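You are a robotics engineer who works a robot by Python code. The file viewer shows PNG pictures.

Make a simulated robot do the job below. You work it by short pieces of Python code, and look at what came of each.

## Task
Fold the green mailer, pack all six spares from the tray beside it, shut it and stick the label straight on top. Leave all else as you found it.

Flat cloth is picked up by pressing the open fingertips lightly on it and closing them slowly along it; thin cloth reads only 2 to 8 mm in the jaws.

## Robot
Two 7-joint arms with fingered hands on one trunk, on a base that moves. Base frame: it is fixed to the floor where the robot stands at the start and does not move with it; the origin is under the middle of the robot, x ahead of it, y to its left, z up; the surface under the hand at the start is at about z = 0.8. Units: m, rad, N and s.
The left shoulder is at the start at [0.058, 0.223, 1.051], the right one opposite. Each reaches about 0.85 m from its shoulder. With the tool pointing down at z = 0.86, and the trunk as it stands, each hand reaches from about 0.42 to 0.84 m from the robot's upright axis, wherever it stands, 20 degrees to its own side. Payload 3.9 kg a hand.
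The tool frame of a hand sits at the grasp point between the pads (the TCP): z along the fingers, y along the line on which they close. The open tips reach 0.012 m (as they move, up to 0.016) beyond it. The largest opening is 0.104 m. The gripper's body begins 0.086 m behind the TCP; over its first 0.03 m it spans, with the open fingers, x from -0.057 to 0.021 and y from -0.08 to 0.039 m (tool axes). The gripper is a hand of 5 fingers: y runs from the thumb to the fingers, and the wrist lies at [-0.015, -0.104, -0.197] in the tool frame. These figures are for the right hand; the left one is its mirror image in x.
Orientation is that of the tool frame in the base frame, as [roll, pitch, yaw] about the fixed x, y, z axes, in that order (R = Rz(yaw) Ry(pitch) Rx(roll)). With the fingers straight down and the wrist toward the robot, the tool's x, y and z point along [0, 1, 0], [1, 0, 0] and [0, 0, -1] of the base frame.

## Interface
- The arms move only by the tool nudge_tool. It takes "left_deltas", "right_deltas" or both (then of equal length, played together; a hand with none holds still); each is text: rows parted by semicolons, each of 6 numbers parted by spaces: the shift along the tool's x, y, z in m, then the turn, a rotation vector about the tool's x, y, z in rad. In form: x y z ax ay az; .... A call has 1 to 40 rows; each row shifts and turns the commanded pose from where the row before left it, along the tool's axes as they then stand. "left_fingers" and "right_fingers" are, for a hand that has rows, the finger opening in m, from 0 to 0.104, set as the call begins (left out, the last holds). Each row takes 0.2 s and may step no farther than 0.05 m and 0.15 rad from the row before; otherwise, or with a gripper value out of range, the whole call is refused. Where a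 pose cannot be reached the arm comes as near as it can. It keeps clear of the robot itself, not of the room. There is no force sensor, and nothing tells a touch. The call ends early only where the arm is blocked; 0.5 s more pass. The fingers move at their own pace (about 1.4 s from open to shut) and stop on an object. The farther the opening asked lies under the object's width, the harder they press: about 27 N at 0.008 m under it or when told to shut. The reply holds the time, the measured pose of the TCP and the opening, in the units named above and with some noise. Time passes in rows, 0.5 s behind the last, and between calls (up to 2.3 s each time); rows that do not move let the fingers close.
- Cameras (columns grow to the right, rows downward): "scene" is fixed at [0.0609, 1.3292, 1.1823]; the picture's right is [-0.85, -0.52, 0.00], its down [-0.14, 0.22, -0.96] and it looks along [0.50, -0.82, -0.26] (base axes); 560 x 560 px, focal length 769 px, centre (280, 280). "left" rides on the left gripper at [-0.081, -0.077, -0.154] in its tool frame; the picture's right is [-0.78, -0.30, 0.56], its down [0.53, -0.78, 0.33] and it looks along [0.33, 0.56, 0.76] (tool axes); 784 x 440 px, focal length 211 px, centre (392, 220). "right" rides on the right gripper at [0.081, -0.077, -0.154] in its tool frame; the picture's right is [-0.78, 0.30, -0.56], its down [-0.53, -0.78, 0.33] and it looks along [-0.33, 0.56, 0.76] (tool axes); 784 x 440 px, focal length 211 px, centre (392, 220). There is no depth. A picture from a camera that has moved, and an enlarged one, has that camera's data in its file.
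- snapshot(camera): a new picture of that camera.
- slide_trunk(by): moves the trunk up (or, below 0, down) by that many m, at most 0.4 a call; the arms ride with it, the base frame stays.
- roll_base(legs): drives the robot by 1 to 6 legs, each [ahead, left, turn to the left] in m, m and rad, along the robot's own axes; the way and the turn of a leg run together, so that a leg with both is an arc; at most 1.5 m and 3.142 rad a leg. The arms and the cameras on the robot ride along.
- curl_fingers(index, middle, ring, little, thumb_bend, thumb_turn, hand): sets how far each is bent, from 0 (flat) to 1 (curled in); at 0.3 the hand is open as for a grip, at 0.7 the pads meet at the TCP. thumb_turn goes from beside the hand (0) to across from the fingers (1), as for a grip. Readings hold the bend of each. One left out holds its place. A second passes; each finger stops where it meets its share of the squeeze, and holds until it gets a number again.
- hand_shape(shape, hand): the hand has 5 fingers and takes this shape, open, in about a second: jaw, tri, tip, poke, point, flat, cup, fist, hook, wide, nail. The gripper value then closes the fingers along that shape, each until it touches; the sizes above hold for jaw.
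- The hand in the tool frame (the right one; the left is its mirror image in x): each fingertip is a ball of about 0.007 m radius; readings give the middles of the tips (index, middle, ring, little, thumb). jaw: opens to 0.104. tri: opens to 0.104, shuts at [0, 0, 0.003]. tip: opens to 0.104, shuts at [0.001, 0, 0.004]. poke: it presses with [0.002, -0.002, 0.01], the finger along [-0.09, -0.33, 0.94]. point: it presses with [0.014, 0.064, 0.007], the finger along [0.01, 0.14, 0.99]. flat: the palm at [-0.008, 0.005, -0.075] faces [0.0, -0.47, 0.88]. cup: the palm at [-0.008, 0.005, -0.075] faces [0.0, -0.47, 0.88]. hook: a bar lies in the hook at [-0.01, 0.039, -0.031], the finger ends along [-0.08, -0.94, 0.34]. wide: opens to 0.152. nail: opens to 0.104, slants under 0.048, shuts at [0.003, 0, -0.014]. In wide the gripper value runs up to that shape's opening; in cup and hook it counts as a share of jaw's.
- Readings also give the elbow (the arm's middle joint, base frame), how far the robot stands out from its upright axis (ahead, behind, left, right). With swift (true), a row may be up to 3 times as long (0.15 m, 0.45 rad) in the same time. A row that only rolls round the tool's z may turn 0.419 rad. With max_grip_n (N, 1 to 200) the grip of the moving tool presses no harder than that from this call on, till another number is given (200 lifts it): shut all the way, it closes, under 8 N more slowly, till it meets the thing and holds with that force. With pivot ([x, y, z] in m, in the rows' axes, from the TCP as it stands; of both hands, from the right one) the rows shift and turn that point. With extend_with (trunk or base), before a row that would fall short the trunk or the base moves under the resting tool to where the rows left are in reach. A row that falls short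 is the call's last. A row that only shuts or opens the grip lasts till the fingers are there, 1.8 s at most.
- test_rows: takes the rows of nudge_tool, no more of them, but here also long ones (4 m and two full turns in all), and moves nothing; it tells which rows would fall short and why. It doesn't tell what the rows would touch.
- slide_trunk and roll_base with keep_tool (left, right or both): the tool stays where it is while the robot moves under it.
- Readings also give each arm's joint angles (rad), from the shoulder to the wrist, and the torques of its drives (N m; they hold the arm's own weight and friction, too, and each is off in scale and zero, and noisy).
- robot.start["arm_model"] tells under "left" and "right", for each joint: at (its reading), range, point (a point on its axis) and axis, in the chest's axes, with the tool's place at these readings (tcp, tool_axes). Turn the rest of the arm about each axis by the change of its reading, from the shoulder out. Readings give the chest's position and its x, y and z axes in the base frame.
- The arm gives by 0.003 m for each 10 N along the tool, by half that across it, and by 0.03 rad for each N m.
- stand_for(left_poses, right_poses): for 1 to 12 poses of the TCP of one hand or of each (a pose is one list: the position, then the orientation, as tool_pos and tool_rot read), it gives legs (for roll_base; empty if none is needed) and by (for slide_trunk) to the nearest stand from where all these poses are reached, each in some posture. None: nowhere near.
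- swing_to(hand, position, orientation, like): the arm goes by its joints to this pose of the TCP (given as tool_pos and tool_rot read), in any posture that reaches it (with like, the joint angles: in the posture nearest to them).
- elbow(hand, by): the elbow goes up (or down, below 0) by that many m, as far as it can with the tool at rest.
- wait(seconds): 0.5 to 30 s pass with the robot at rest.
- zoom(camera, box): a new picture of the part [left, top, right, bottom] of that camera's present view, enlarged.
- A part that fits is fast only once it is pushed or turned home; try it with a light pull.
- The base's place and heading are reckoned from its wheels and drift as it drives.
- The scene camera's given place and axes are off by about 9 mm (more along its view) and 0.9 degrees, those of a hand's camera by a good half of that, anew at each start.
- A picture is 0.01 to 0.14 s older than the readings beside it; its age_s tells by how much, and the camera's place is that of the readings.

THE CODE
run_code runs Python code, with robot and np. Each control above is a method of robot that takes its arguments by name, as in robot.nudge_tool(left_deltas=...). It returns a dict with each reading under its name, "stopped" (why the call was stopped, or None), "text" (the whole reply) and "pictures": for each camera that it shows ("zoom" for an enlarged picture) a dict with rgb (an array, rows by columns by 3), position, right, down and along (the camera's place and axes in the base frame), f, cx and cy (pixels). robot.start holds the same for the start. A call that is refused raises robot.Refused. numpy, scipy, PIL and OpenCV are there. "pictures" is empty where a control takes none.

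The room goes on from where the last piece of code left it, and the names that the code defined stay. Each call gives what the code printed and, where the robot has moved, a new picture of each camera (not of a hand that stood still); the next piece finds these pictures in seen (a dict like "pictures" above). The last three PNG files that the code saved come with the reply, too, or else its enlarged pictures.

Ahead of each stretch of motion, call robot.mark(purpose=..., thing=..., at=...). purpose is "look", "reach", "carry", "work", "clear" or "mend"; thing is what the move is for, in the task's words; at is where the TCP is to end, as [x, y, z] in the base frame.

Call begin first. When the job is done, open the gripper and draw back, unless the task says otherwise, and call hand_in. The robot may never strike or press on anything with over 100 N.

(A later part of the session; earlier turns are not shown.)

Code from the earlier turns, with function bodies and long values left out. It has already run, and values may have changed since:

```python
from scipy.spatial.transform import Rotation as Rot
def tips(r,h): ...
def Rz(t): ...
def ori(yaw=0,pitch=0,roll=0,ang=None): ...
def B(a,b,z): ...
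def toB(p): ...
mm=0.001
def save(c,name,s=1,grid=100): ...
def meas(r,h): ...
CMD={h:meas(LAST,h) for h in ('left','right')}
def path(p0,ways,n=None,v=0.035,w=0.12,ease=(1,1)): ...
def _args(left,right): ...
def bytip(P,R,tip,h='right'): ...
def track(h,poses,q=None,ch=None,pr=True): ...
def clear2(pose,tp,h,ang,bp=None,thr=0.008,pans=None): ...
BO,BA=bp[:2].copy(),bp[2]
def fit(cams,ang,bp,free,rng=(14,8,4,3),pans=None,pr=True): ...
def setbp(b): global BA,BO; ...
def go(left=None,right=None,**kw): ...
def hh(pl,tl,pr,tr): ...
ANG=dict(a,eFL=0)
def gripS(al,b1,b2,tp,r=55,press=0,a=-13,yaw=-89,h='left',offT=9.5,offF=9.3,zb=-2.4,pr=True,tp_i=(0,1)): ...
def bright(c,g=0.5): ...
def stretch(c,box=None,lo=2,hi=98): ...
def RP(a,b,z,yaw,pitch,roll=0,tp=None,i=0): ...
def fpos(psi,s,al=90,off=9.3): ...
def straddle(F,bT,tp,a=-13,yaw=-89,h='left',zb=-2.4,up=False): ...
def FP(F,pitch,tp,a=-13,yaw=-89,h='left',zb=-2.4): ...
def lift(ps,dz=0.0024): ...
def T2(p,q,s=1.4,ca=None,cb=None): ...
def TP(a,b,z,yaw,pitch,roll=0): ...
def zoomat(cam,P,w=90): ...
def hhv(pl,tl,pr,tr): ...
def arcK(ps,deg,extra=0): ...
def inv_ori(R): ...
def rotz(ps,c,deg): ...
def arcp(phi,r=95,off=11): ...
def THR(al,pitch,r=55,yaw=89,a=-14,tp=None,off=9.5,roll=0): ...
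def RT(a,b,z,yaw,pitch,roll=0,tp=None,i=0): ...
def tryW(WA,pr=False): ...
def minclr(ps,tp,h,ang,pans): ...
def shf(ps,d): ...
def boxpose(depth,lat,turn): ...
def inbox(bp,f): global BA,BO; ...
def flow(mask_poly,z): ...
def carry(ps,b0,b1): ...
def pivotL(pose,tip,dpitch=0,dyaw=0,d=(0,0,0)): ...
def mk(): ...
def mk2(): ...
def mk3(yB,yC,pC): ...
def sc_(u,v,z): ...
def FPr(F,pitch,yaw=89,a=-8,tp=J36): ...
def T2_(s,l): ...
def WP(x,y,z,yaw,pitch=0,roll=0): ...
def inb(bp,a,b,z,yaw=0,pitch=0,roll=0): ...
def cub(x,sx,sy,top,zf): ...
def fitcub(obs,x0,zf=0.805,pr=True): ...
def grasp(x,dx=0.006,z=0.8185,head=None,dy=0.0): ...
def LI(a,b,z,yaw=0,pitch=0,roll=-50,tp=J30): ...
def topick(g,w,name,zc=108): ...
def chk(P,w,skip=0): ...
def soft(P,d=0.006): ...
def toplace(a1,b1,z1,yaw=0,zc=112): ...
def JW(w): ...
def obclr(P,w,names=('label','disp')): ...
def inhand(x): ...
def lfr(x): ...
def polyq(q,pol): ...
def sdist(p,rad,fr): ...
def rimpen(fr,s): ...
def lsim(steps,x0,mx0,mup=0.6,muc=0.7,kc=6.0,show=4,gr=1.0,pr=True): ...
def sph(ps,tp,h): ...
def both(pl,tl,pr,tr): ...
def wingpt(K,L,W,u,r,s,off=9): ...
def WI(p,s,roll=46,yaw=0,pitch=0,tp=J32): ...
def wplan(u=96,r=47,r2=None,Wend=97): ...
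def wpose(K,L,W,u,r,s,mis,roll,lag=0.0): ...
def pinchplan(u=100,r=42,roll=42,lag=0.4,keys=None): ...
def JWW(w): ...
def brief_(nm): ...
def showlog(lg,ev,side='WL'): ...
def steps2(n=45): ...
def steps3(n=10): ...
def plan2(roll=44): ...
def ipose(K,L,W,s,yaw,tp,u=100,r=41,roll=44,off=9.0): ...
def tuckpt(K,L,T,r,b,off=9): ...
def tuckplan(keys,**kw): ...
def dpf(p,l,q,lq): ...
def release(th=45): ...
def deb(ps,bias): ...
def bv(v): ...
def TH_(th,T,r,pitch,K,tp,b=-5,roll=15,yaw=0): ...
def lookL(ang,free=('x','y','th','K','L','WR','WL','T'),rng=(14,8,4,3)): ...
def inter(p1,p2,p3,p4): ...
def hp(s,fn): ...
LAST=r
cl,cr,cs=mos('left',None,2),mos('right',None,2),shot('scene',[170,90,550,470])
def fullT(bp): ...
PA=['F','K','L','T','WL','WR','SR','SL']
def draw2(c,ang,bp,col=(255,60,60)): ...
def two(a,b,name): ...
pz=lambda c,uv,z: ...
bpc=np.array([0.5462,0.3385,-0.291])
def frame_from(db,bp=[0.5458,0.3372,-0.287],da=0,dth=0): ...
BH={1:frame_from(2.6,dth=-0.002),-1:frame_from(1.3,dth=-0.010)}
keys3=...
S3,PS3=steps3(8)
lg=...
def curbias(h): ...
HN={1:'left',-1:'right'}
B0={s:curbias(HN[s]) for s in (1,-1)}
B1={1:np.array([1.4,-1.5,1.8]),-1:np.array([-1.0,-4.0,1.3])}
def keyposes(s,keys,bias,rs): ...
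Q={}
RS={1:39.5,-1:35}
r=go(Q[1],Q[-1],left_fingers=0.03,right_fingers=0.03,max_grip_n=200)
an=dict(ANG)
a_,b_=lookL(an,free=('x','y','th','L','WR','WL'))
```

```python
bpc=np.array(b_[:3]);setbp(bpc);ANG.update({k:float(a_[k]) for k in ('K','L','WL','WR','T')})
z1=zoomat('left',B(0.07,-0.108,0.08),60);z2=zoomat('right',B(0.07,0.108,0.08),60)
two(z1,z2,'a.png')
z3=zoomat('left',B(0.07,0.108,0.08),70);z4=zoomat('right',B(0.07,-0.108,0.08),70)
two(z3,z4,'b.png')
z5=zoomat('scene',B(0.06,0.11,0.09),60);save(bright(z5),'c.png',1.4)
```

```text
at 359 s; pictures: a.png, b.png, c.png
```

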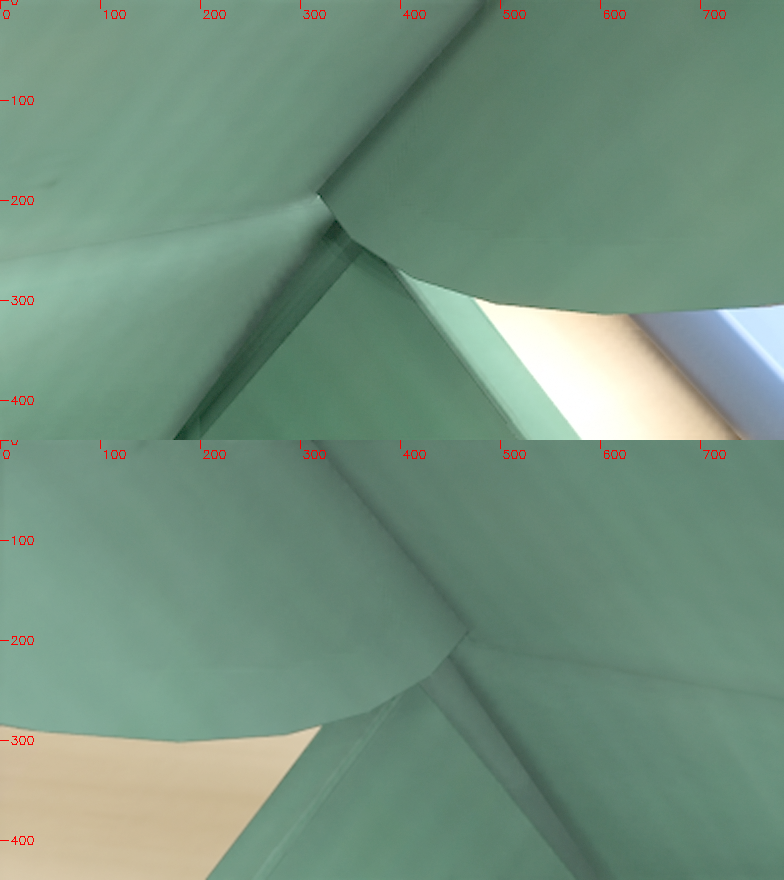

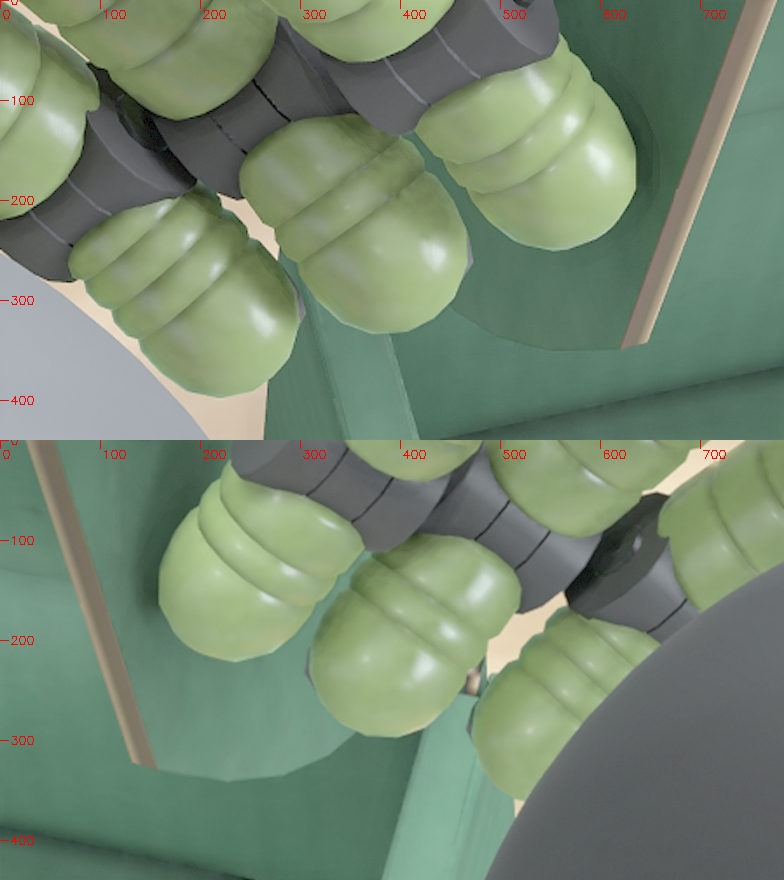

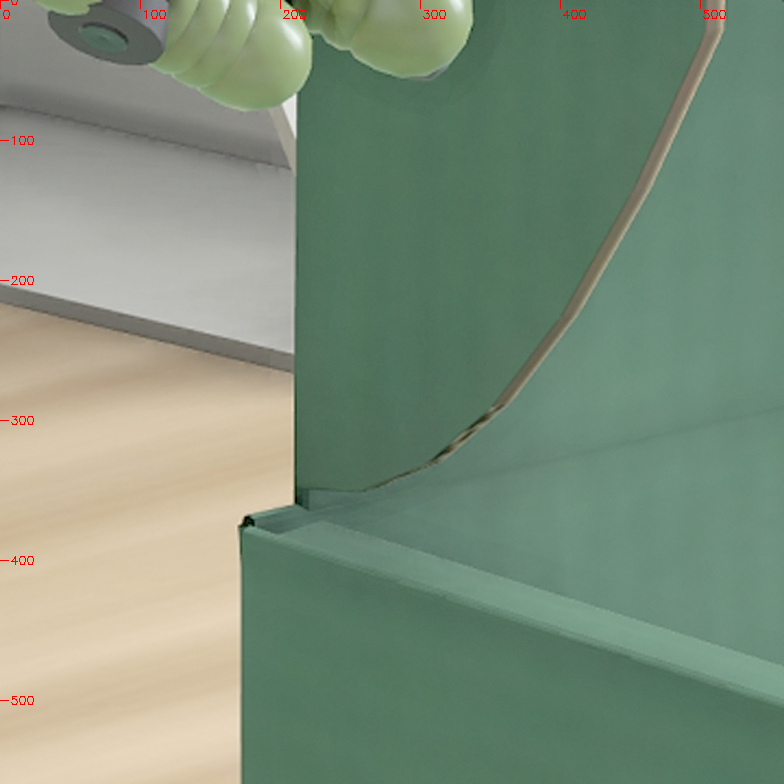

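```python
an=dict(ANG)
res={}
for cams,nm in (([cl],'L'),([cr],'R'),([cs],'S')):
    print(nm);res[nm]=fit(cams,an,bpc,['x','y','th','L','WR','WL'],rng=(8,4,3),pans=PA)
def cR(s,yaw,p,roll=44): return Rz(BA)@Rot.from_euler('y',-p,degrees=True).as_matrix()@ori(s*yaw,0,-s*roll,ang=0.0)
def cpose(K,L,W,s,yaw,p,tp,u=100,r=44,off=9,roll=44,i=4):
    return bytip(B(*(wingpt(K,L,W,u,r,s,off)*mm)),cR(s,yaw,p,roll),tp[i],HN[s])
def lidco(P,K,L):
    o,eu,eb,n,_=lfr([K,L,90,90,0])['L'];q=toB(P)*1000-o;return np.round(np.c_[q@eu,q@eb,q@n],1)
def wtips(ps,tp,s): return ps[0]+(tp*[-s,1,1])@ps[1].T
for h in ('left','right'): print(h,lidco(tips(LAST,h),84.5,6.2).tolist())
for w in (0.045,0.055):
  for yaw in (-20,-28):
    for (K,L,p) in ((84.3,6.2,10),(85,28,15),(86,48,20)):
        tp=JWW(w);ps=cpose(K,L,96,1,yaw,p,tp)
        an.update(K=K,L=L,WL=96,WR=96)
        print(w,yaw,K,L,p,lidco(wtips(ps,tp,1),K,L)[[0,1,4]].tolist(),clear2(ps,tp,'left',an,bp=bpc))
```

```text
L
fit {'x': 0.5461, 'y': 0.3392, 'th': -0.283, 'L': 6.5, 'WR': 96.1, 'WL': 91.5} n 316 inl 214 med 0.46
R
fit {'x': 0.5452, 'y': 0.3402, 'th': -0.293, 'L': 6.0, 'WR': 96.5, 'WL': 90.0} n 264 inl 180 med 0.5
S
fit {'x': 0.5483, 'y': 0.3316, 'th': -0.2816, 'L': 7.2, 'WR': 97.0, 'WL': 91.6} n 238 inl 148 med 0.62
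left [[92.2, 112.5, -56.6], [79.7, 124.5, -54.7], [72.3, 139.1, -54.2], [70.3, 157.9, -52.9], [89.4, 118.4, -99.7]]
right [[91.9, -110.1, -56.9], [80.5, -122.9, -54.5], [70.9, -136.9, -55.3], [70.9, -155.5, -53.4], [89.3, -114.8, -99.9]]
0.045 -20 84.3 6.2 10 [[112.0, 86.5, 8.0], [100.7, 97.6, 14.3], [100.0, 111.4, -44.7]] ['L:index3- -1.3', 'WL:thumb3- -0.5']
0.045 -20 85 28 15 [[95.6, 86.5, 9.1], [82.9, 97.6, 11.8], [100.0, 111.4, -44.7]] ['L:index3- -0.0', 'WL:thumb3- -0.5']
0.045 -20 86 48 20 [[81.0, 86.5, 5.9], [68.0, 97.6, 4.9], [100.0, 111.4, -44.7]] ['L:middle3- -4.2', 'WL:thumb3- -0.5']
0.045 -28 84.3 6.2 10 [[111.4, 79.2, 4.0], [100.3, 89.6, 11.9], [100.0, 111.4, -44.7]] ['L:index3- -5.3', 'WL:thumb3- -0.5']
0.045 -28 85 28 15 [[96.2, 79.2, 5.2], [83.2, 89.6, 9.3], [100.0, 111.4, -44.7]] ['L:index3- -4.0', 'WL:thumb3- -0.5']
0.045 -28 86 48 20 [[82.6, 79.2, 2.2], [69.0, 89.6, 2.6], [100.0, 111.4, -44.7]] ['L:index3- -6.9', 'WL:ring3+ -0.7']
0.055 -20 84.3 6.2 10 [[113.5, 83.2, 17.1], [102.1, 94.2, 23.5], [100.0, 111.4, -44.7]] ['L:index3- 7.8', 'WL:thumb3- -0.5']
0.055 -20 85 28 15 [[94.3, 83.2, 18.3], [81.5, 94.2, 21.0], [100.0, 111.4, -44.7]] ['WL:thumb3- -0.5']
0.055 -20 86 48 20 [[77.2, 83.2, 14.3], [64.1, 94.2, 13.3], [100.0, 111.4, -44.7]] ['L:middle3- 4.2', 'WL:thumb3- -0.5']
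0.055 -28 84.3 6.2 10 [[112.7, 74.6, 12.6], [101.6, 84.9, 20.5], [100.0, 111.4, -44.7]] ['L:index3- 3.3', 'WL:thumb3- -0.5']
0.055 -28 85 28 15 [[94.9, 74.6, 13.8], [81.9, 84.9, 18.0], [100.0, 111.4, -44.7]] ['L:index3- 4.6', 'WL:thumb3- -0.5']
0.055 -28 86 48 20 [[79.0, 74.6, 10.1], [65.3, 84.9, 10.5], [100.0, 111.4, -44.7]] ['L:index3- 1.0', 'WL:thumb3- -0.5']
at 359 s; pictures: none, as the robot has not moved
```

```python
BH={1:frame_from(1.0,[0.5461,0.3392,-0.285]),-1:frame_from(0.8,[0.5452,0.3402,-0.289])}
B1={1:np.array([0.5,-1.8,1.8]),-1:np.array([-2.0,-2.2,0.8])}
tp=JWW(0.03)
def st1(s):
    return [cpose(84.5,6.2,93,s,4,4,tp,u=99,r=34,off=8.7,i=0),cpose(84.5,6.2,89,s,7,7,tp,u=104,r=15,off=9.5,i=0),cpose(84.5,6.2,88,s,3,10,tp,u=100,r=40,off=8.7,i=4)]
Q={};QN={}
for s in (1,-1):
    QN[s]=path(meas(LAST,HN[s]),st1(s),n=30,ease=(0,0))
    setbp(BH[s]);kp=[deb(q,B1[s]) for q in st1(s)];setbp(bpc)
    Q[s]=path(CMD[HN[s]],kp,n=6)
    for q in st1(s): print(s,lidco(wtips(q,tp,s),84.5,6.2)[[0,1,4]].tolist())
S1=[both(a,tp,b,tp) for a,b in zip(QN[1],QN[-1])]
for mup in (0.1,0.3,0.9):
    o=lsim(S1,np.array([84.2,6.4,91,96,0.]),np.array([90,10,93,97,0.]),mup=mup,pr=False);print('mu',mup);showlog(o[2],4,None)
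```

```text
1 [[99.0, 113.9, -34.4], [86.9, 125.9, -34.3], [93.2, 115.7, -78.8]]
1 [[104.0, 116.8, -14.8], [91.8, 128.7, -14.7], [95.8, 116.3, -58.9]]
1 [[110.4, 114.5, 3.9], [98.4, 126.5, 5.4], [100.0, 117.1, -39.7]]
-1 [[99.0, -113.9, -34.4], [86.9, -125.9, -34.3], [93.2, -115.7, -78.8]]
-1 [[104.0, -116.8, -14.8], [91.8, -128.7, -14.7], [95.8, -116.3, -58.9]]
-1 [[110.4, -114.5, 3.9], [98.4, -126.5, 5.4], [100.0, -117.1, -39.7]]
mu 0.1
0 [84.  6. 94. 95.  0.] th 89 ['WL/lindex3(93,54)2.0', 'WR/rindex3(93,53)1.7']
4 [84.  3. 93. 94. -0.] th 93 ['WL/lindex3(92,54)1.6', 'WR/rindex3(92,52)1.6']
8 [84. -1. 93. 93. -0.] th 97 ['WL/lindex3(91,53)1.6', 'WR/rindex3(92,51)1.6']
12 [84. -5. 92. 92. -0.] th 101 ['WL/lindex3(91,51)1.7', 'WR/rindex3(92,49)1.6']
16 [84. -5. 90. 90. -0.] th 101 ['WL/lindex3(95,43)1.9', 'WR/rindex3(96,41)1.9']
20 [84. -5. 89. 89. -0.] th 101 ['WL/lindex3(100,35)2.3', 'WR/rindex3(100,34)2.7']
24 [84. -7. 90. 90. -0.] th 103 ['WL/lindex3(103,31)3.2', 'WR/rindex3(103,31)3.1']
28 [ 84. -10.  92.  92.  -0.] th 106 ['WL/lindex3(106,30)3.5', 'WR/rindex3(106,30)3.4']
29 [ 84. -11.  92.  92.  -0.] th 107 ['WL/lindex3(106,29)3.6', 'WR/rindex3(106,29)3.5']
mu 0.3
0 [84.  6. 94. 95. -0.] th 89 ['WL/lindex3(93,54)2.0', 'WR/rindex3(93,53)1.7']
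4 [84.  3. 93. 94. -0.] th 93 ['WL/lindex3(92,54)1.6', 'WR/rindex3(92,52)1.6']
8 [84. -2. 93. 93. -0.] th 97 ['WL/lindex3(91,53)1.6', 'WR/rindex3(92,51)1.6']
12 [84. -6. 92. 91. -0.] th 102 ['WL/lindex3(90,53)1.6', 'WR/rindex3(91,51)1.6']
16 [ 84. -11.  90.  90.  -0.] th 107 ['WL/lindex3(90,53)1.5', 'WR/rindex3(91,51)1.5']
20 [ 84. -15.  89.  89.  -0.] th 111 ['WL/lindex3(92,52)1.8', 'WR/rindex3(93,51)1.9']
24 [ 84. -19.  90.  90.  -0.] th 115 ['WL/lindex3(94,51)2.0', 'WR/rindex3(95,51)1.9']
28 [ 84. -21.  91.  91.  -0.] th 117 ['WL/lindex3(98,50)2.1', 'WR/rindex3(98,50)2.0']
29 [ 84. -22.  92.  92.  -0.] th 118 ['WL/lindex3(99,50)2.1', 'WR/rindex3(99,50)2.0']
mu 0.9
0 [84.  6. 94. 95.  0.] th 89 ['WL/lindex3(93,54)2.0', 'WR/rindex3(93,53)1.7']
4 [84.  3. 93. 94. -0.] th 93 ['WL/lindex3(92,54)1.6', 'WR/rindex3(92,52)1.6']
8 [84. -2. 93. 93. -0.] th 97 ['WL/lindex3(91,53)1.6', 'WR/rindex3(92,52)1.6']
12 [84. -6. 92. 91. -0.] th 102 ['WL/lindex3(90,53)1.6', 'WR/rindex3(91,51)1.6']
16 [ 84. -11.  90.  90.  -0.] th 107 ['WL/lindex3(90,53)1.5', 'WR/rindex3(91,52)1.5']
20 [ 84. -16.  89.  89.  -0.] th 112 ['WL/lindex3(91,53)1.8', 'WR/rindex3(92,52)1.8']
24 [ 84. -20.  90.  90.  -0.] th 116 ['WL/lindex3(93,53)1.9', 'WR/rindex3(94,53)1.9']
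28 [ 84. -23.  91.  91.  -0.] th 119 ['WL/lindex3(96,53)1.9', 'WR/rindex3(96,53)1.9']
29 [ 84. -24.  92.  92.  -0.] th 120 ['WL/lindex3(97,54)1.9', 'WR/rindex3(97,54)1.9']
at 359 s; pictures: none, as the robot has not moved
```

```python
def st1(s,W=83,y=-4):
    return [cpose(84.5,6.2,W+2,s,y*0.4,2,tp,u=93,r=50,off=8.6,i=0),cpose(84.5,6.2,W,s,y,5,tp,u=99,r=28,off=8.6,i=0),cpose(84.5,6.2,W-1,s,y+1,8,tp,u=104,r=14,off=9.0,i=0),cpose(84.5,6.2,W,s,0,10,tp,u=100,r=39,off=8.6,i=4)]
for s in (1,-1):
    QN[s]=path(meas(LAST,HN[s]),st1(s),n=30,ease=(0,0))
for q in st1(1): print(lidco(wtips(q,tp,1),84.5,6.2)[[0,1,4]].tolist())
S1=[both(a,tp,b,tp) for a,b in zip(QN[1],QN[-1])]
for mup in (0.08,0.13,0.2,0.3):
    o=lsim(S1,np.array([84.2,6.4,91,96,0.]),np.array([90,10,93,97,0.]),mup=mup,pr=False);print('mu',mup);showlog(o[2],4)
```

```text
[[93.0, 119.9, -49.1], [80.9, 131.9, -48.2], [88.7, 126.1, -93.3]]
[[99.0, 118.9, -26.7], [87.0, 130.9, -24.8], [92.4, 127.0, -70.4]]
[[104.0, 117.9, -12.6], [92.1, 129.9, -10.2], [95.2, 125.1, -56.0]]
[[110.4, 115.3, 5.7], [98.5, 127.4, 7.9], [100.0, 120.3, -37.7]]
mu 0.08
0 [84.  6. 92. 93.  0.] th 89 ['WL/lindex3(93,55)1.9']
4 [84.  6. 86. 87.  0.] th 90 ['WL/lindex3(92,52)1.4']
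8 [84.  6. 84. 84.  0.] th 90 ['WL/lindex3(94,44)1.6']
12 [84.  6. 84. 84.  0.] th 90 ['WL/lindex3(97,34)2.1']
16 [84. 19. 53. 56.  0.] th 76 ['WL/lindex3(103,7)0.4']
20 [84. 15. 53. 78.  0.] th 81 ['WL/lindex3(104,6)1.2']
24 [84. 13. 43. 80.  0.] th 83 ['WL/lthumb2(122,62)0.3']
28 [84. 10. 42. 82.  0.] th 85 ['WL/lthumb2(122,61)0.4']
29 [84. 10. 42. 83.  0.] th 86 ['WL/lthumb2(123,60)0.3']
mu 0.13
0 [84.  6. 92. 93.  0.] th 89 ['WL/lindex3(93,55)1.9']
4 [84.  5. 86. 87.  0.] th 91 ['WL/lindex3(92,53)1.4']
8 [84.  5. 84. 84. -0.] th 91 ['WL/lindex3(93,45)1.5']
12 [84.  5. 84. 84. -0.] th 91 ['WL/lindex3(97,36)2.1']
16 [84.  4. 84. 84. -0.] th 91 ['WL/lindex3(99,28)2.4']
20 [84.  4. 83. 83. -0.] th 92 ['WL/lindex3(103,20)3.3']
24 [84.  4. 82. 82. -0.] th 91 ['WL/lindex3(106,11)3.5', 'WL/lthumb3(95,55)0.8']
28 [84.  4. 84. 84. -0.] th 92 ['L/lindex3(110,107)0.4', 'L/rindex3(110,-107)0.3', 'WL/lindex3(110,4)5.2', 'WL/lthumb3(97,47)1.5']
29 [84.  2. 85. 85. -0.] th 94 ['L/lindex3(111,107)2.6', 'L/rindex3(111,-107)2.6', 'WL/lindex3(111,4)7.5', 'WL/lthumb3(97,46)1.4']
mu 0.2
0 [84.  6. 92. 93.  0.] th 89 ['WL/lindex3(93,55)1.9']
4 [84.  5. 86. 87. -0.] th 91 ['WL/lindex3(91,54)1.4']
8 [84.  2. 85. 85. -0.] th 93 ['WL/lindex3(91,50)1.5']
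12 [84. -3. 86. 86. -0.] th 99 ['WL/lindex3(91,48)1.9']
16 [84. -8. 87. 87. -0.] th 103 ['WL/lindex3(92,48)2.0']
20 [ 84. -11.  87.  87.  -0.] th 106 ['WL/lindex3(94,45)2.1']
24 [ 84. -13.  88.  88.  -0.] th 109 ['WL/lindex3(98,43)2.3']
28 [ 84. -16.  90.  90.  -0.] th 112 ['WL/lindex3(102,40)2.5']
29 [ 84. -17.  91.  91.  -0.] th 113 ['WL/lindex3(103,40)2.6']
mu 0.3
0 [84.  6. 92. 93.  0.] th 89 ['WL/lindex3(93,55)1.9']
4 [84.  5. 86. 87. -0.] th 91 ['WL/lindex3(91,54)1.3']
8 [84.  2. 85. 85. -0.] th 94 ['WL/lindex3(91,51)1.5']
12 [84. -4. 86. 86. -0.] th 100 ['WL/lindex3(90,50)1.9']
16 [84. -9. 87. 87. -0.] th 105 ['WL/lindex3(91,50)1.9']
20 [ 84. -13.  88.  87.  -0.] th 109 ['WL/lindex3(92,49)2.0']
24 [ 84. -17.  89.  89.  -0.] th 113 ['WL/lindex3(95,48)2.0']
28 [ 84. -20.  90.  90.  -0.] th 116 ['WL/lindex3(99,47)2.2']
29 [ 84. -21.  91.  91.  -0.] th 117 ['WL/lindex3(100,47)2.2']
at 359 s; pictures: none, as the robot has not moved
```

```python
for w in (0.03,0.045):
  for yaw,roll in ((28,44),(28,36),(20,36),(35,44)):
    print('w',w,'yaw',yaw,'roll',roll)
    for (K,L) in ((84.3,6.2),(85,28),(86.5,47.5)):
        tp=JWW(w);ps=cpose(K,L,95,1,yaw,0,tp,u=95,r=45,off=8.7,roll=roll,i=0)
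        an.update(K=K,L=L,WL=95,WR=95)
        print('   ',K,L,lidco(wtips(ps,tp,1),K,L)[[0,1,4]].tolist(),clear2(ps,tp,'left',an,bp=bpc,thr=0.02))
```

```text
w 0.03 yaw 28 roll 44
    84.3 6.2 [[95.0, 111.7, -45.6], [82.9, 122.5, -51.1], [92.1, 95.2, -87.2]] ['WL:index3- -0.6']
    85 28 [[95.0, 111.7, -45.6], [86.0, 122.5, -55.3], [108.2, 95.2, -85.1]] ['WL:index3- -0.6']
    86.5 47.5 [[95.0, 111.7, -45.6], [90.1, 122.5, -57.9], [121.5, 95.2, -77.8]] ['eFL:ring3- 19.8', 'WL:index3- -0.6', 'SL:ring3- 14.5', 'RL:ring3- 14.5', 'IL:middle3+ 17.6']
w 0.03 yaw 28 roll 36
    84.3 6.2 [[95.0, 111.7, -45.6], [84.7, 123.9, -51.9], [92.8, 95.6, -87.4]] ['WL:index3- -0.6']
    85 28 [[95.0, 111.7, -45.6], [87.9, 123.9, -55.3], [109.0, 95.6, -85.0]] ['WL:index3- -0.6']
    86.5 47.5 [[95.0, 111.7, -45.6], [91.9, 123.9, -57.2], [122.2, 95.6, -77.4]] ['WL:index3- -0.6', 'SL:middle3- 18.5', 'RL:middle3- 17.3', 'IL:middle3+ 19.7']
w 0.03 yaw 20 roll 36
    84.3 6.2 [[95.0, 111.7, -45.6], [84.7, 124.6, -50.1], [92.8, 101.6, -89.2]] ['WL:index3- -0.6']
    85 28 [[95.0, 111.7, -45.6], [87.2, 124.6, -53.7], [109.7, 101.6, -86.7]] ['WL:index3- -0.6']
    86.5 47.5 [[95.0, 111.7, -45.6], [90.7, 124.6, -55.9], [123.5, 101.6, -78.7]] ['WL:index3- -0.6', 'SL:middle3- 18.6', 'RL:middle3- 17.5']
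w 0.03 yaw 35 roll 44
    84.3 6.2 [[95.0, 111.7, -45.6], [83.0, 121.7, -52.4], [92.1, 90.3, -84.9]] ['WL:index3- -0.6']
    85 28 [[95.0, 111.7, -45.6], [86.5, 121.7, -56.5], [107.3, 90.3, -83.0]] ['WL:index3- -0.6']
    86.5 47.5 [[95.0, 111.7, -45.6], [91.0, 121.7, -58.8], [119.9, 90.3, -76.1]] ['eFL:ring3- 18.6', 'WL:index3- -0.6', 'SL:ring3- 13.4', 'RL:ring3- 13.3', 'IL:middle3+ 17.3']
w 0.045 yaw 28 roll 44
    84.3 6.2 [[95.0, 111.7, -45.6], [82.8, 122.4, -51.0], [92.3, 88.3, -100.2]] ['WL:index3- -0.6']
    85 28 [[95.0, 111.7, -45.6], [85.8, 122.4, -55.2], [113.4, 88.3, -97.0]] ['WL:index3- -0.6']
    86.5 47.5 [[95.0, 111.7, -45.6], [89.9, 122.4, -57.9], [130.6, 88.3, -87.0]] ['eFL:ring3- 19.6', 'WL:index3- -0.6', 'SL:ring3- 14.3', 'RL:ring3- 14.3', 'IL:middle3+ 17.4']
w 0.045 yaw 28 roll 36
    84.3 6.2 [[95.0, 111.7, -45.6], [84.6, 123.8, -51.7], [93.0, 88.6, -100.3]] ['WL:index3- -0.6']
    85 28 [[95.0, 111.7, -45.6], [87.7, 123.8, -55.2], [114.1, 88.6, -96.9]] ['WL:index3- -0.6']
    86.5 47.5 [[95.0, 111.7, -45.6], [91.7, 123.8, -57.2], [131.3, 88.6, -86.7]] ['WL:index3- -0.6', 'SL:middle3- 18.4', 'RL:middle3- 17.1', 'IL:middle3+ 19.6']
w 0.045 yaw 20 roll 36
    84.3 6.2 [[95.0, 111.7, -45.6], [84.6, 124.6, -50.0], [93.0, 96.5, -103.0]] ['WL:index3- -0.6']
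    85 28 [[95.0, 111.7, -45.6], [87.0, 124.6, -53.6], [115.2, 96.5, -99.4]] ['WL:index3- -0.6']
    86.5 47.5 [[95.0, 111.7, -45.6], [90.5, 124.6, -55.9], [133.1, 96.5, -88.6]] ['WL:index3- -0.6', 'SL:middle3- 18.5', 'RL:middle3- 17.3', 'IL:middle3+ 19.9']
w 0.045 yaw 35 roll 44
    84.3 6.2 [[95.0, 111.7, -45.6], [82.8, 121.7, -52.3], [92.3, 81.8, -96.9]] ['WL:index3- -0.6']
    85 28 [[95.0, 111.7, -45.6], [86.3, 121.7, -56.4], [112.1, 81.8, -94.0]] ['WL:index3- -0.6']
    86.5 47.5 [[95.0, 111.7, -45.6], [90.7, 121.7, -58.8], [128.3, 81.8, -84.7]] ['eFL:ring3- 18.5', 'WL:index3- -0.6', 'SL:ring3- 13.2', 'RL:ring3- 13.2', 'IL:middle3+ 17.2']
at 359 s; pictures: none, as the robot has not moved
```

```python
tl,tr=tips(LAST,'left'),tips(LAST,'right')
z1=zoomat('scene',(tl[0]+tl[1])/2,30);save(bright(z1),'a.png',1.4)
z2=zoomat('scene',(tr[1]+tr[4])/2,44);save(bright(z2),'b.png',1.4)
z3=zoomat('left',tr[4],50);z4=zoomat('right',tl[4],50);two(z3,z4,'c.png')
```

```text
at 359 s; pictures: a.png, b.png, c.png
```

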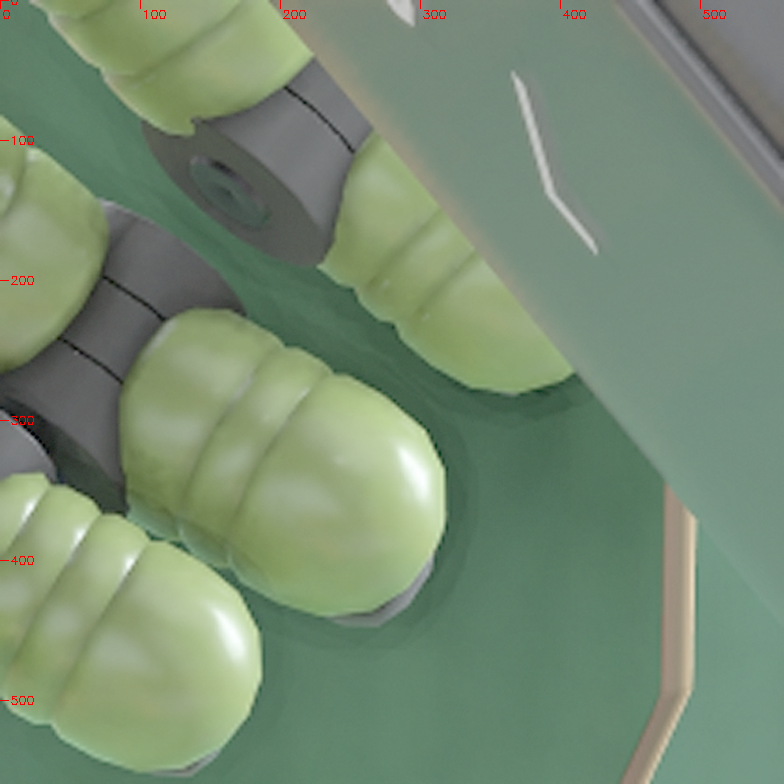

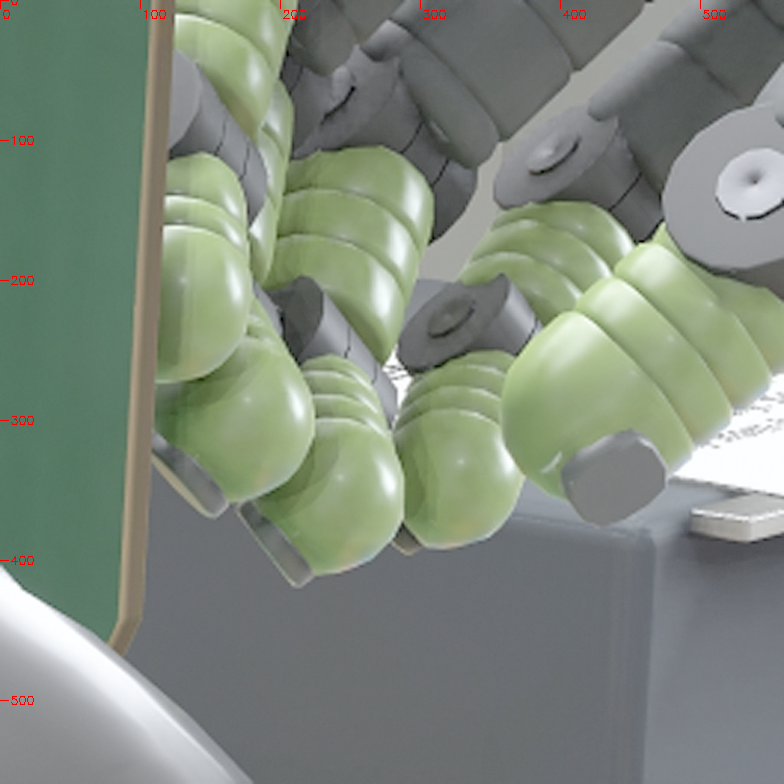

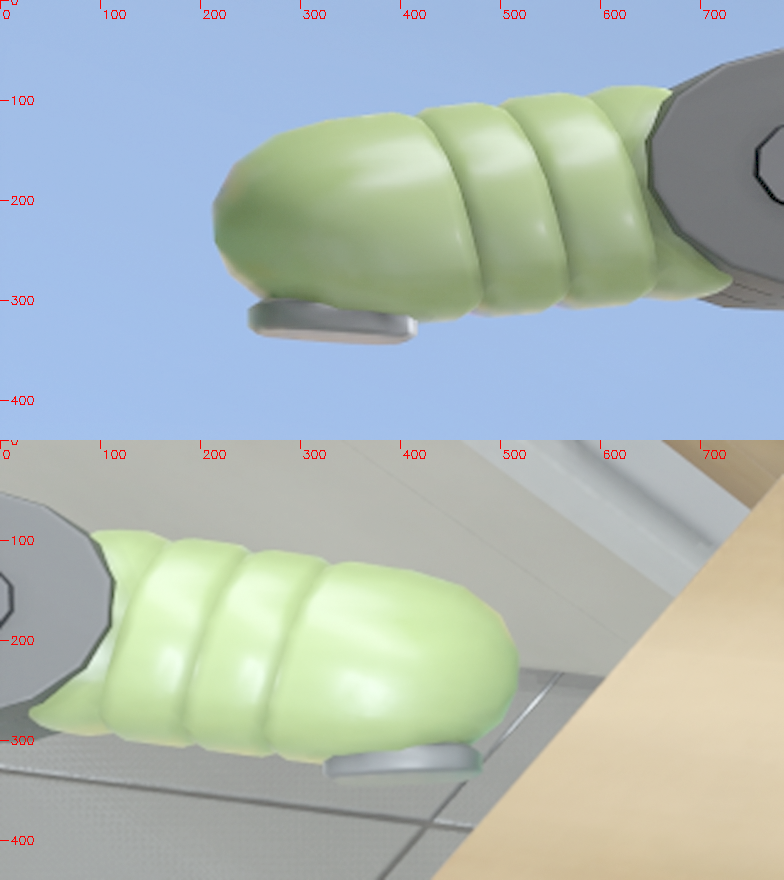

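```python
tp=JWW(0.03)
def st2(s):
    return [cpose(84.5,6.2,87,s,0,0,tp,u=93,r=52,off=8.6,i=0),cpose(84.5,6.2,87,s,3,0,tp,u=94,r=44,off=8.6,i=0,roll=43),
            cpose(84.5,6.2,92,s,28,0,tp,u=94.5,r=47,off=8.6,i=0,roll=38),cpose(84.5,13.5,95,s,28,0,tp,u=94.5,r=47,off=8.6,i=0,roll=38)]
B1={1:np.array([1.0,-0.8,2.5]),-1:np.array([-2.2,-3.2,1.4])}
for s in (1,-1):
    setbp(BH[s]);kp=[deb(q,B1[s]) for q in st2(s)];setbp(bpc)
    Q[s]=kp[:2]+path(kp[1],[kp[2]],n=4,ease=(0,0))+path(kp[2],[kp[3]],n=3,ease=(0,0))
    QN[s]=path(meas(LAST,HN[s]),st2(s),n=40,ease=(0,0))
S1=[both(a,tp,b,tp) for a,b in zip(QN[1],QN[-1])]
for mup in (0.1,0.2,0.9):
    o=lsim(S1,np.array([84.2,6.4,91,96,0.]),np.array([90,10,93,97,0.]),mup=mup,pr=False);print('mu',mup);showlog(o[2],6)
r=robot.test_rows(**_args(Q[1],Q[-1]));print(r['text'][:60])
print([np.round(toB(q[0])*1000,1).tolist() for q in Q[1]]);print([np.round(toB(q[0])*1000,1).tolist() for q in Q[-1]])
```

```text
mu 0.1
0 [84.  6. 89. 53.  0.] th 89 ['WL/lindex3(93,54)1.5']
6 [84.  5. 88. 87.  0.] th 91 ['WL/lindex3(93,47)2.1']
12 [84.  5. 90. 86. -0.] th 91 ['WL/lindex3(93,45)2.2']
18 [84.  5. 92. 86. -0.] th 91 ['WL/lindex3(93,45)2.3']
24 [84.  5. 93. 87. -0.] th 91 ['WL/lindex3(93,45)2.4']
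30 [84.  6. 93. 89. -0.] th 90 ['WL/lindex3(94,46)2.1']
36 [84.  6. 93. 93. -0.] th 90 ['WL/lindex3(94,48)1.9']
39 [84.  7. 94. 94. -0.] th 88 ['WL/lindex3(89,58)1.9']
mu 0.2
0 [84.  6. 89. 53. -0.] th 89 ['WL/lindex3(93,54)1.5']
6 [84.  4. 88. 87. -0.] th 92 ['WL/lindex3(92,48)2.1']
12 [84.  4. 90. 86. -0.] th 92 ['WL/lindex3(92,47)2.2']
18 [84.  4. 92. 86. -0.] th 92 ['WL/lindex3(92,46)2.3']
24 [84.  4. 93. 87. -0.] th 92 ['WL/lindex3(93,46)2.3']
30 [84.  5. 93. 89. -0.] th 91 ['WL/lindex3(93,47)2.1']
36 [84.  6. 92. 93. -0.] th 90 ['WL/lindex3(94,49)1.9']
39 [84. 13. 95. 95. -0.] th 83 ['WL/lindex3(94,49)2.3']
mu 0.9
0 [84.  6. 89. 53.  0.] th 89 ['WL/lindex3(93,54)1.5']
6 [84.  2. 88. 88. -0.] th 94 ['WL/lindex3(90,51)1.9']
12 [84.  2. 90. 86. -0.] th 94 ['WL/lindex3(90,50)2.0']
18 [84.  2. 92. 86. -0.] th 94 ['WL/lindex3(90,50)2.1']
24 [84.  2. 92. 87. -0.] th 94 ['WL/lindex3(91,50)2.1']
30 [84.  3. 93. 89. -0.] th 93 ['WL/lindex3(91,51)1.9']
36 [84.  4. 92. 92. -0.] th 92 ['WL/lindex3(92,52)1.8']
39 [84. 11. 95. 95. -0.] th 85 ['WL/lindex3(92,52)2.1']
every row is in reach
left fingertips at the last pose, as n
[[8.5, 127.1, 160.2], [16.1, 125.6, 161.5], [15.1, 122.2, 161.7], [14.0, 118.7, 162.0], [13.0, 115.3, 162.3], [11.9, 111.9, 162.5], [8.0, 111.1, 160.2], [4.0, 110.3, 157.9], [0.1, 109.4, 155.6]]
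[[9.9, -120.3, 161.3], [17.5, -118.8, 162.6], [16.5, -115.4, 162.8], [15.5, -112.0, 163.1], [14.4, -108.6, 163.4], [13.4, -105.1, 163.6], [9.4, -104.3, 161.3], [5.5, -103.4, 159.0], [1.6, -102.6, 156.7]]
at 359 s; pictures: scene
```

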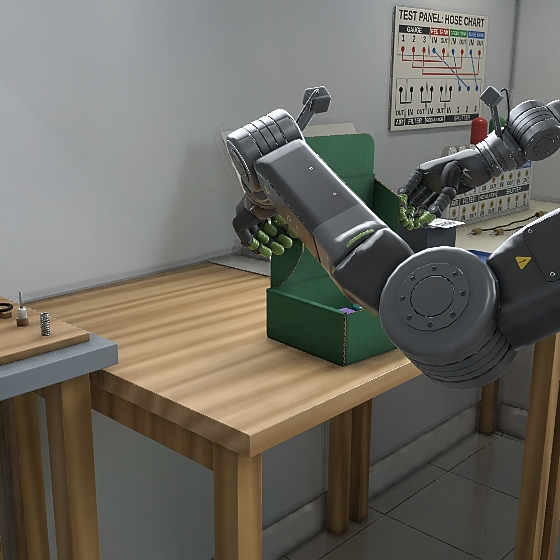

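```python
robot.mark(purpose='mend',thing='side wings of the green mailer lid',at=[float(x) for x in Q[-1][-1][0]])
r=go(Q[1],Q[-1])
an=dict(ANG);an.update(K=84.5,L=11,WL=94,WR=94,T=-1)
a_,b_=lookL(an,free=('x','y','th','L','WR','WL'))
setbp(b_)
for h in ('left','right'): print(h,lidco(tips(LAST,h),84.5,a_['L']).tolist())
setbp(bpc)
```

```text
t 361.2 stopped None
left B [  1.8 107.7 159. ] err mm [ 1.7 -1.7  3.4] rot [-0.004  0.004 -0.   ] w 0.0283 q [ 0.91  0.39 -0.64  1.69  0.58 -1.27  1.23] el [0.26 0.74 0.96]
   bend [0.59, 0.59, 0.58, 0.59, 0.59, 1.0] tipsB [[25.2, 110.4, 160.6], [18.2, 123.7, 148.0], [11.4, 137.5, 142.4], [3.7, 154.8, 142.4], [-18.1, 96.0, 156.2]]
right B [  -0.2 -102.4  157.5] err mm [-1.8  0.2  0.8] rot [-0.004  0.001  0.002] w 0.0309 q [ 1.65  0.81 -1.75  2.01  0.61 -1.22  2.4 ] el [ 0.21 -0.04  1.15]
   bend [0.58, 0.59, 0.59, 0.59, 0.58, 1.0] tipsB [[23.7, -106.9, 158.3], [16.5, -118.6, 147.6], [8.9, -131.5, 139.5], [1.9, -148.8, 141.5], [-19.6, -89.5, 155.0]]
EXTRA ["left joints allow a turn about the tool's z of: [2.443, -2.269]", "right joints allow a turn about the tool's z of: [1.222, -6.283]"]
fit {'x': 0.5463, 'y': 0.3363, 'th': -0.2745, 'L': 5.5, 'WR': 96.5, 'WL': 89.6} n 620 inl 314 med 0.98
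centre depth 124.8 lateral -349.9 turn vs table -3.9
left [[88.7, 112.7, -58.4], [76.1, 126.1, -65.3], [70.5, 139.9, -71.9], [70.5, 157.3, -79.5], [84.3, 98.7, -101.9]]
right [[86.4, -104.6, -62.0], [75.7, -116.2, -69.3], [67.6, -129.1, -77.0], [69.6, -146.3, -84.1], [83.1, -86.8, -105.1]]
at 361 s; pictures: scene, right, left, a.png, b.png, c.png
```

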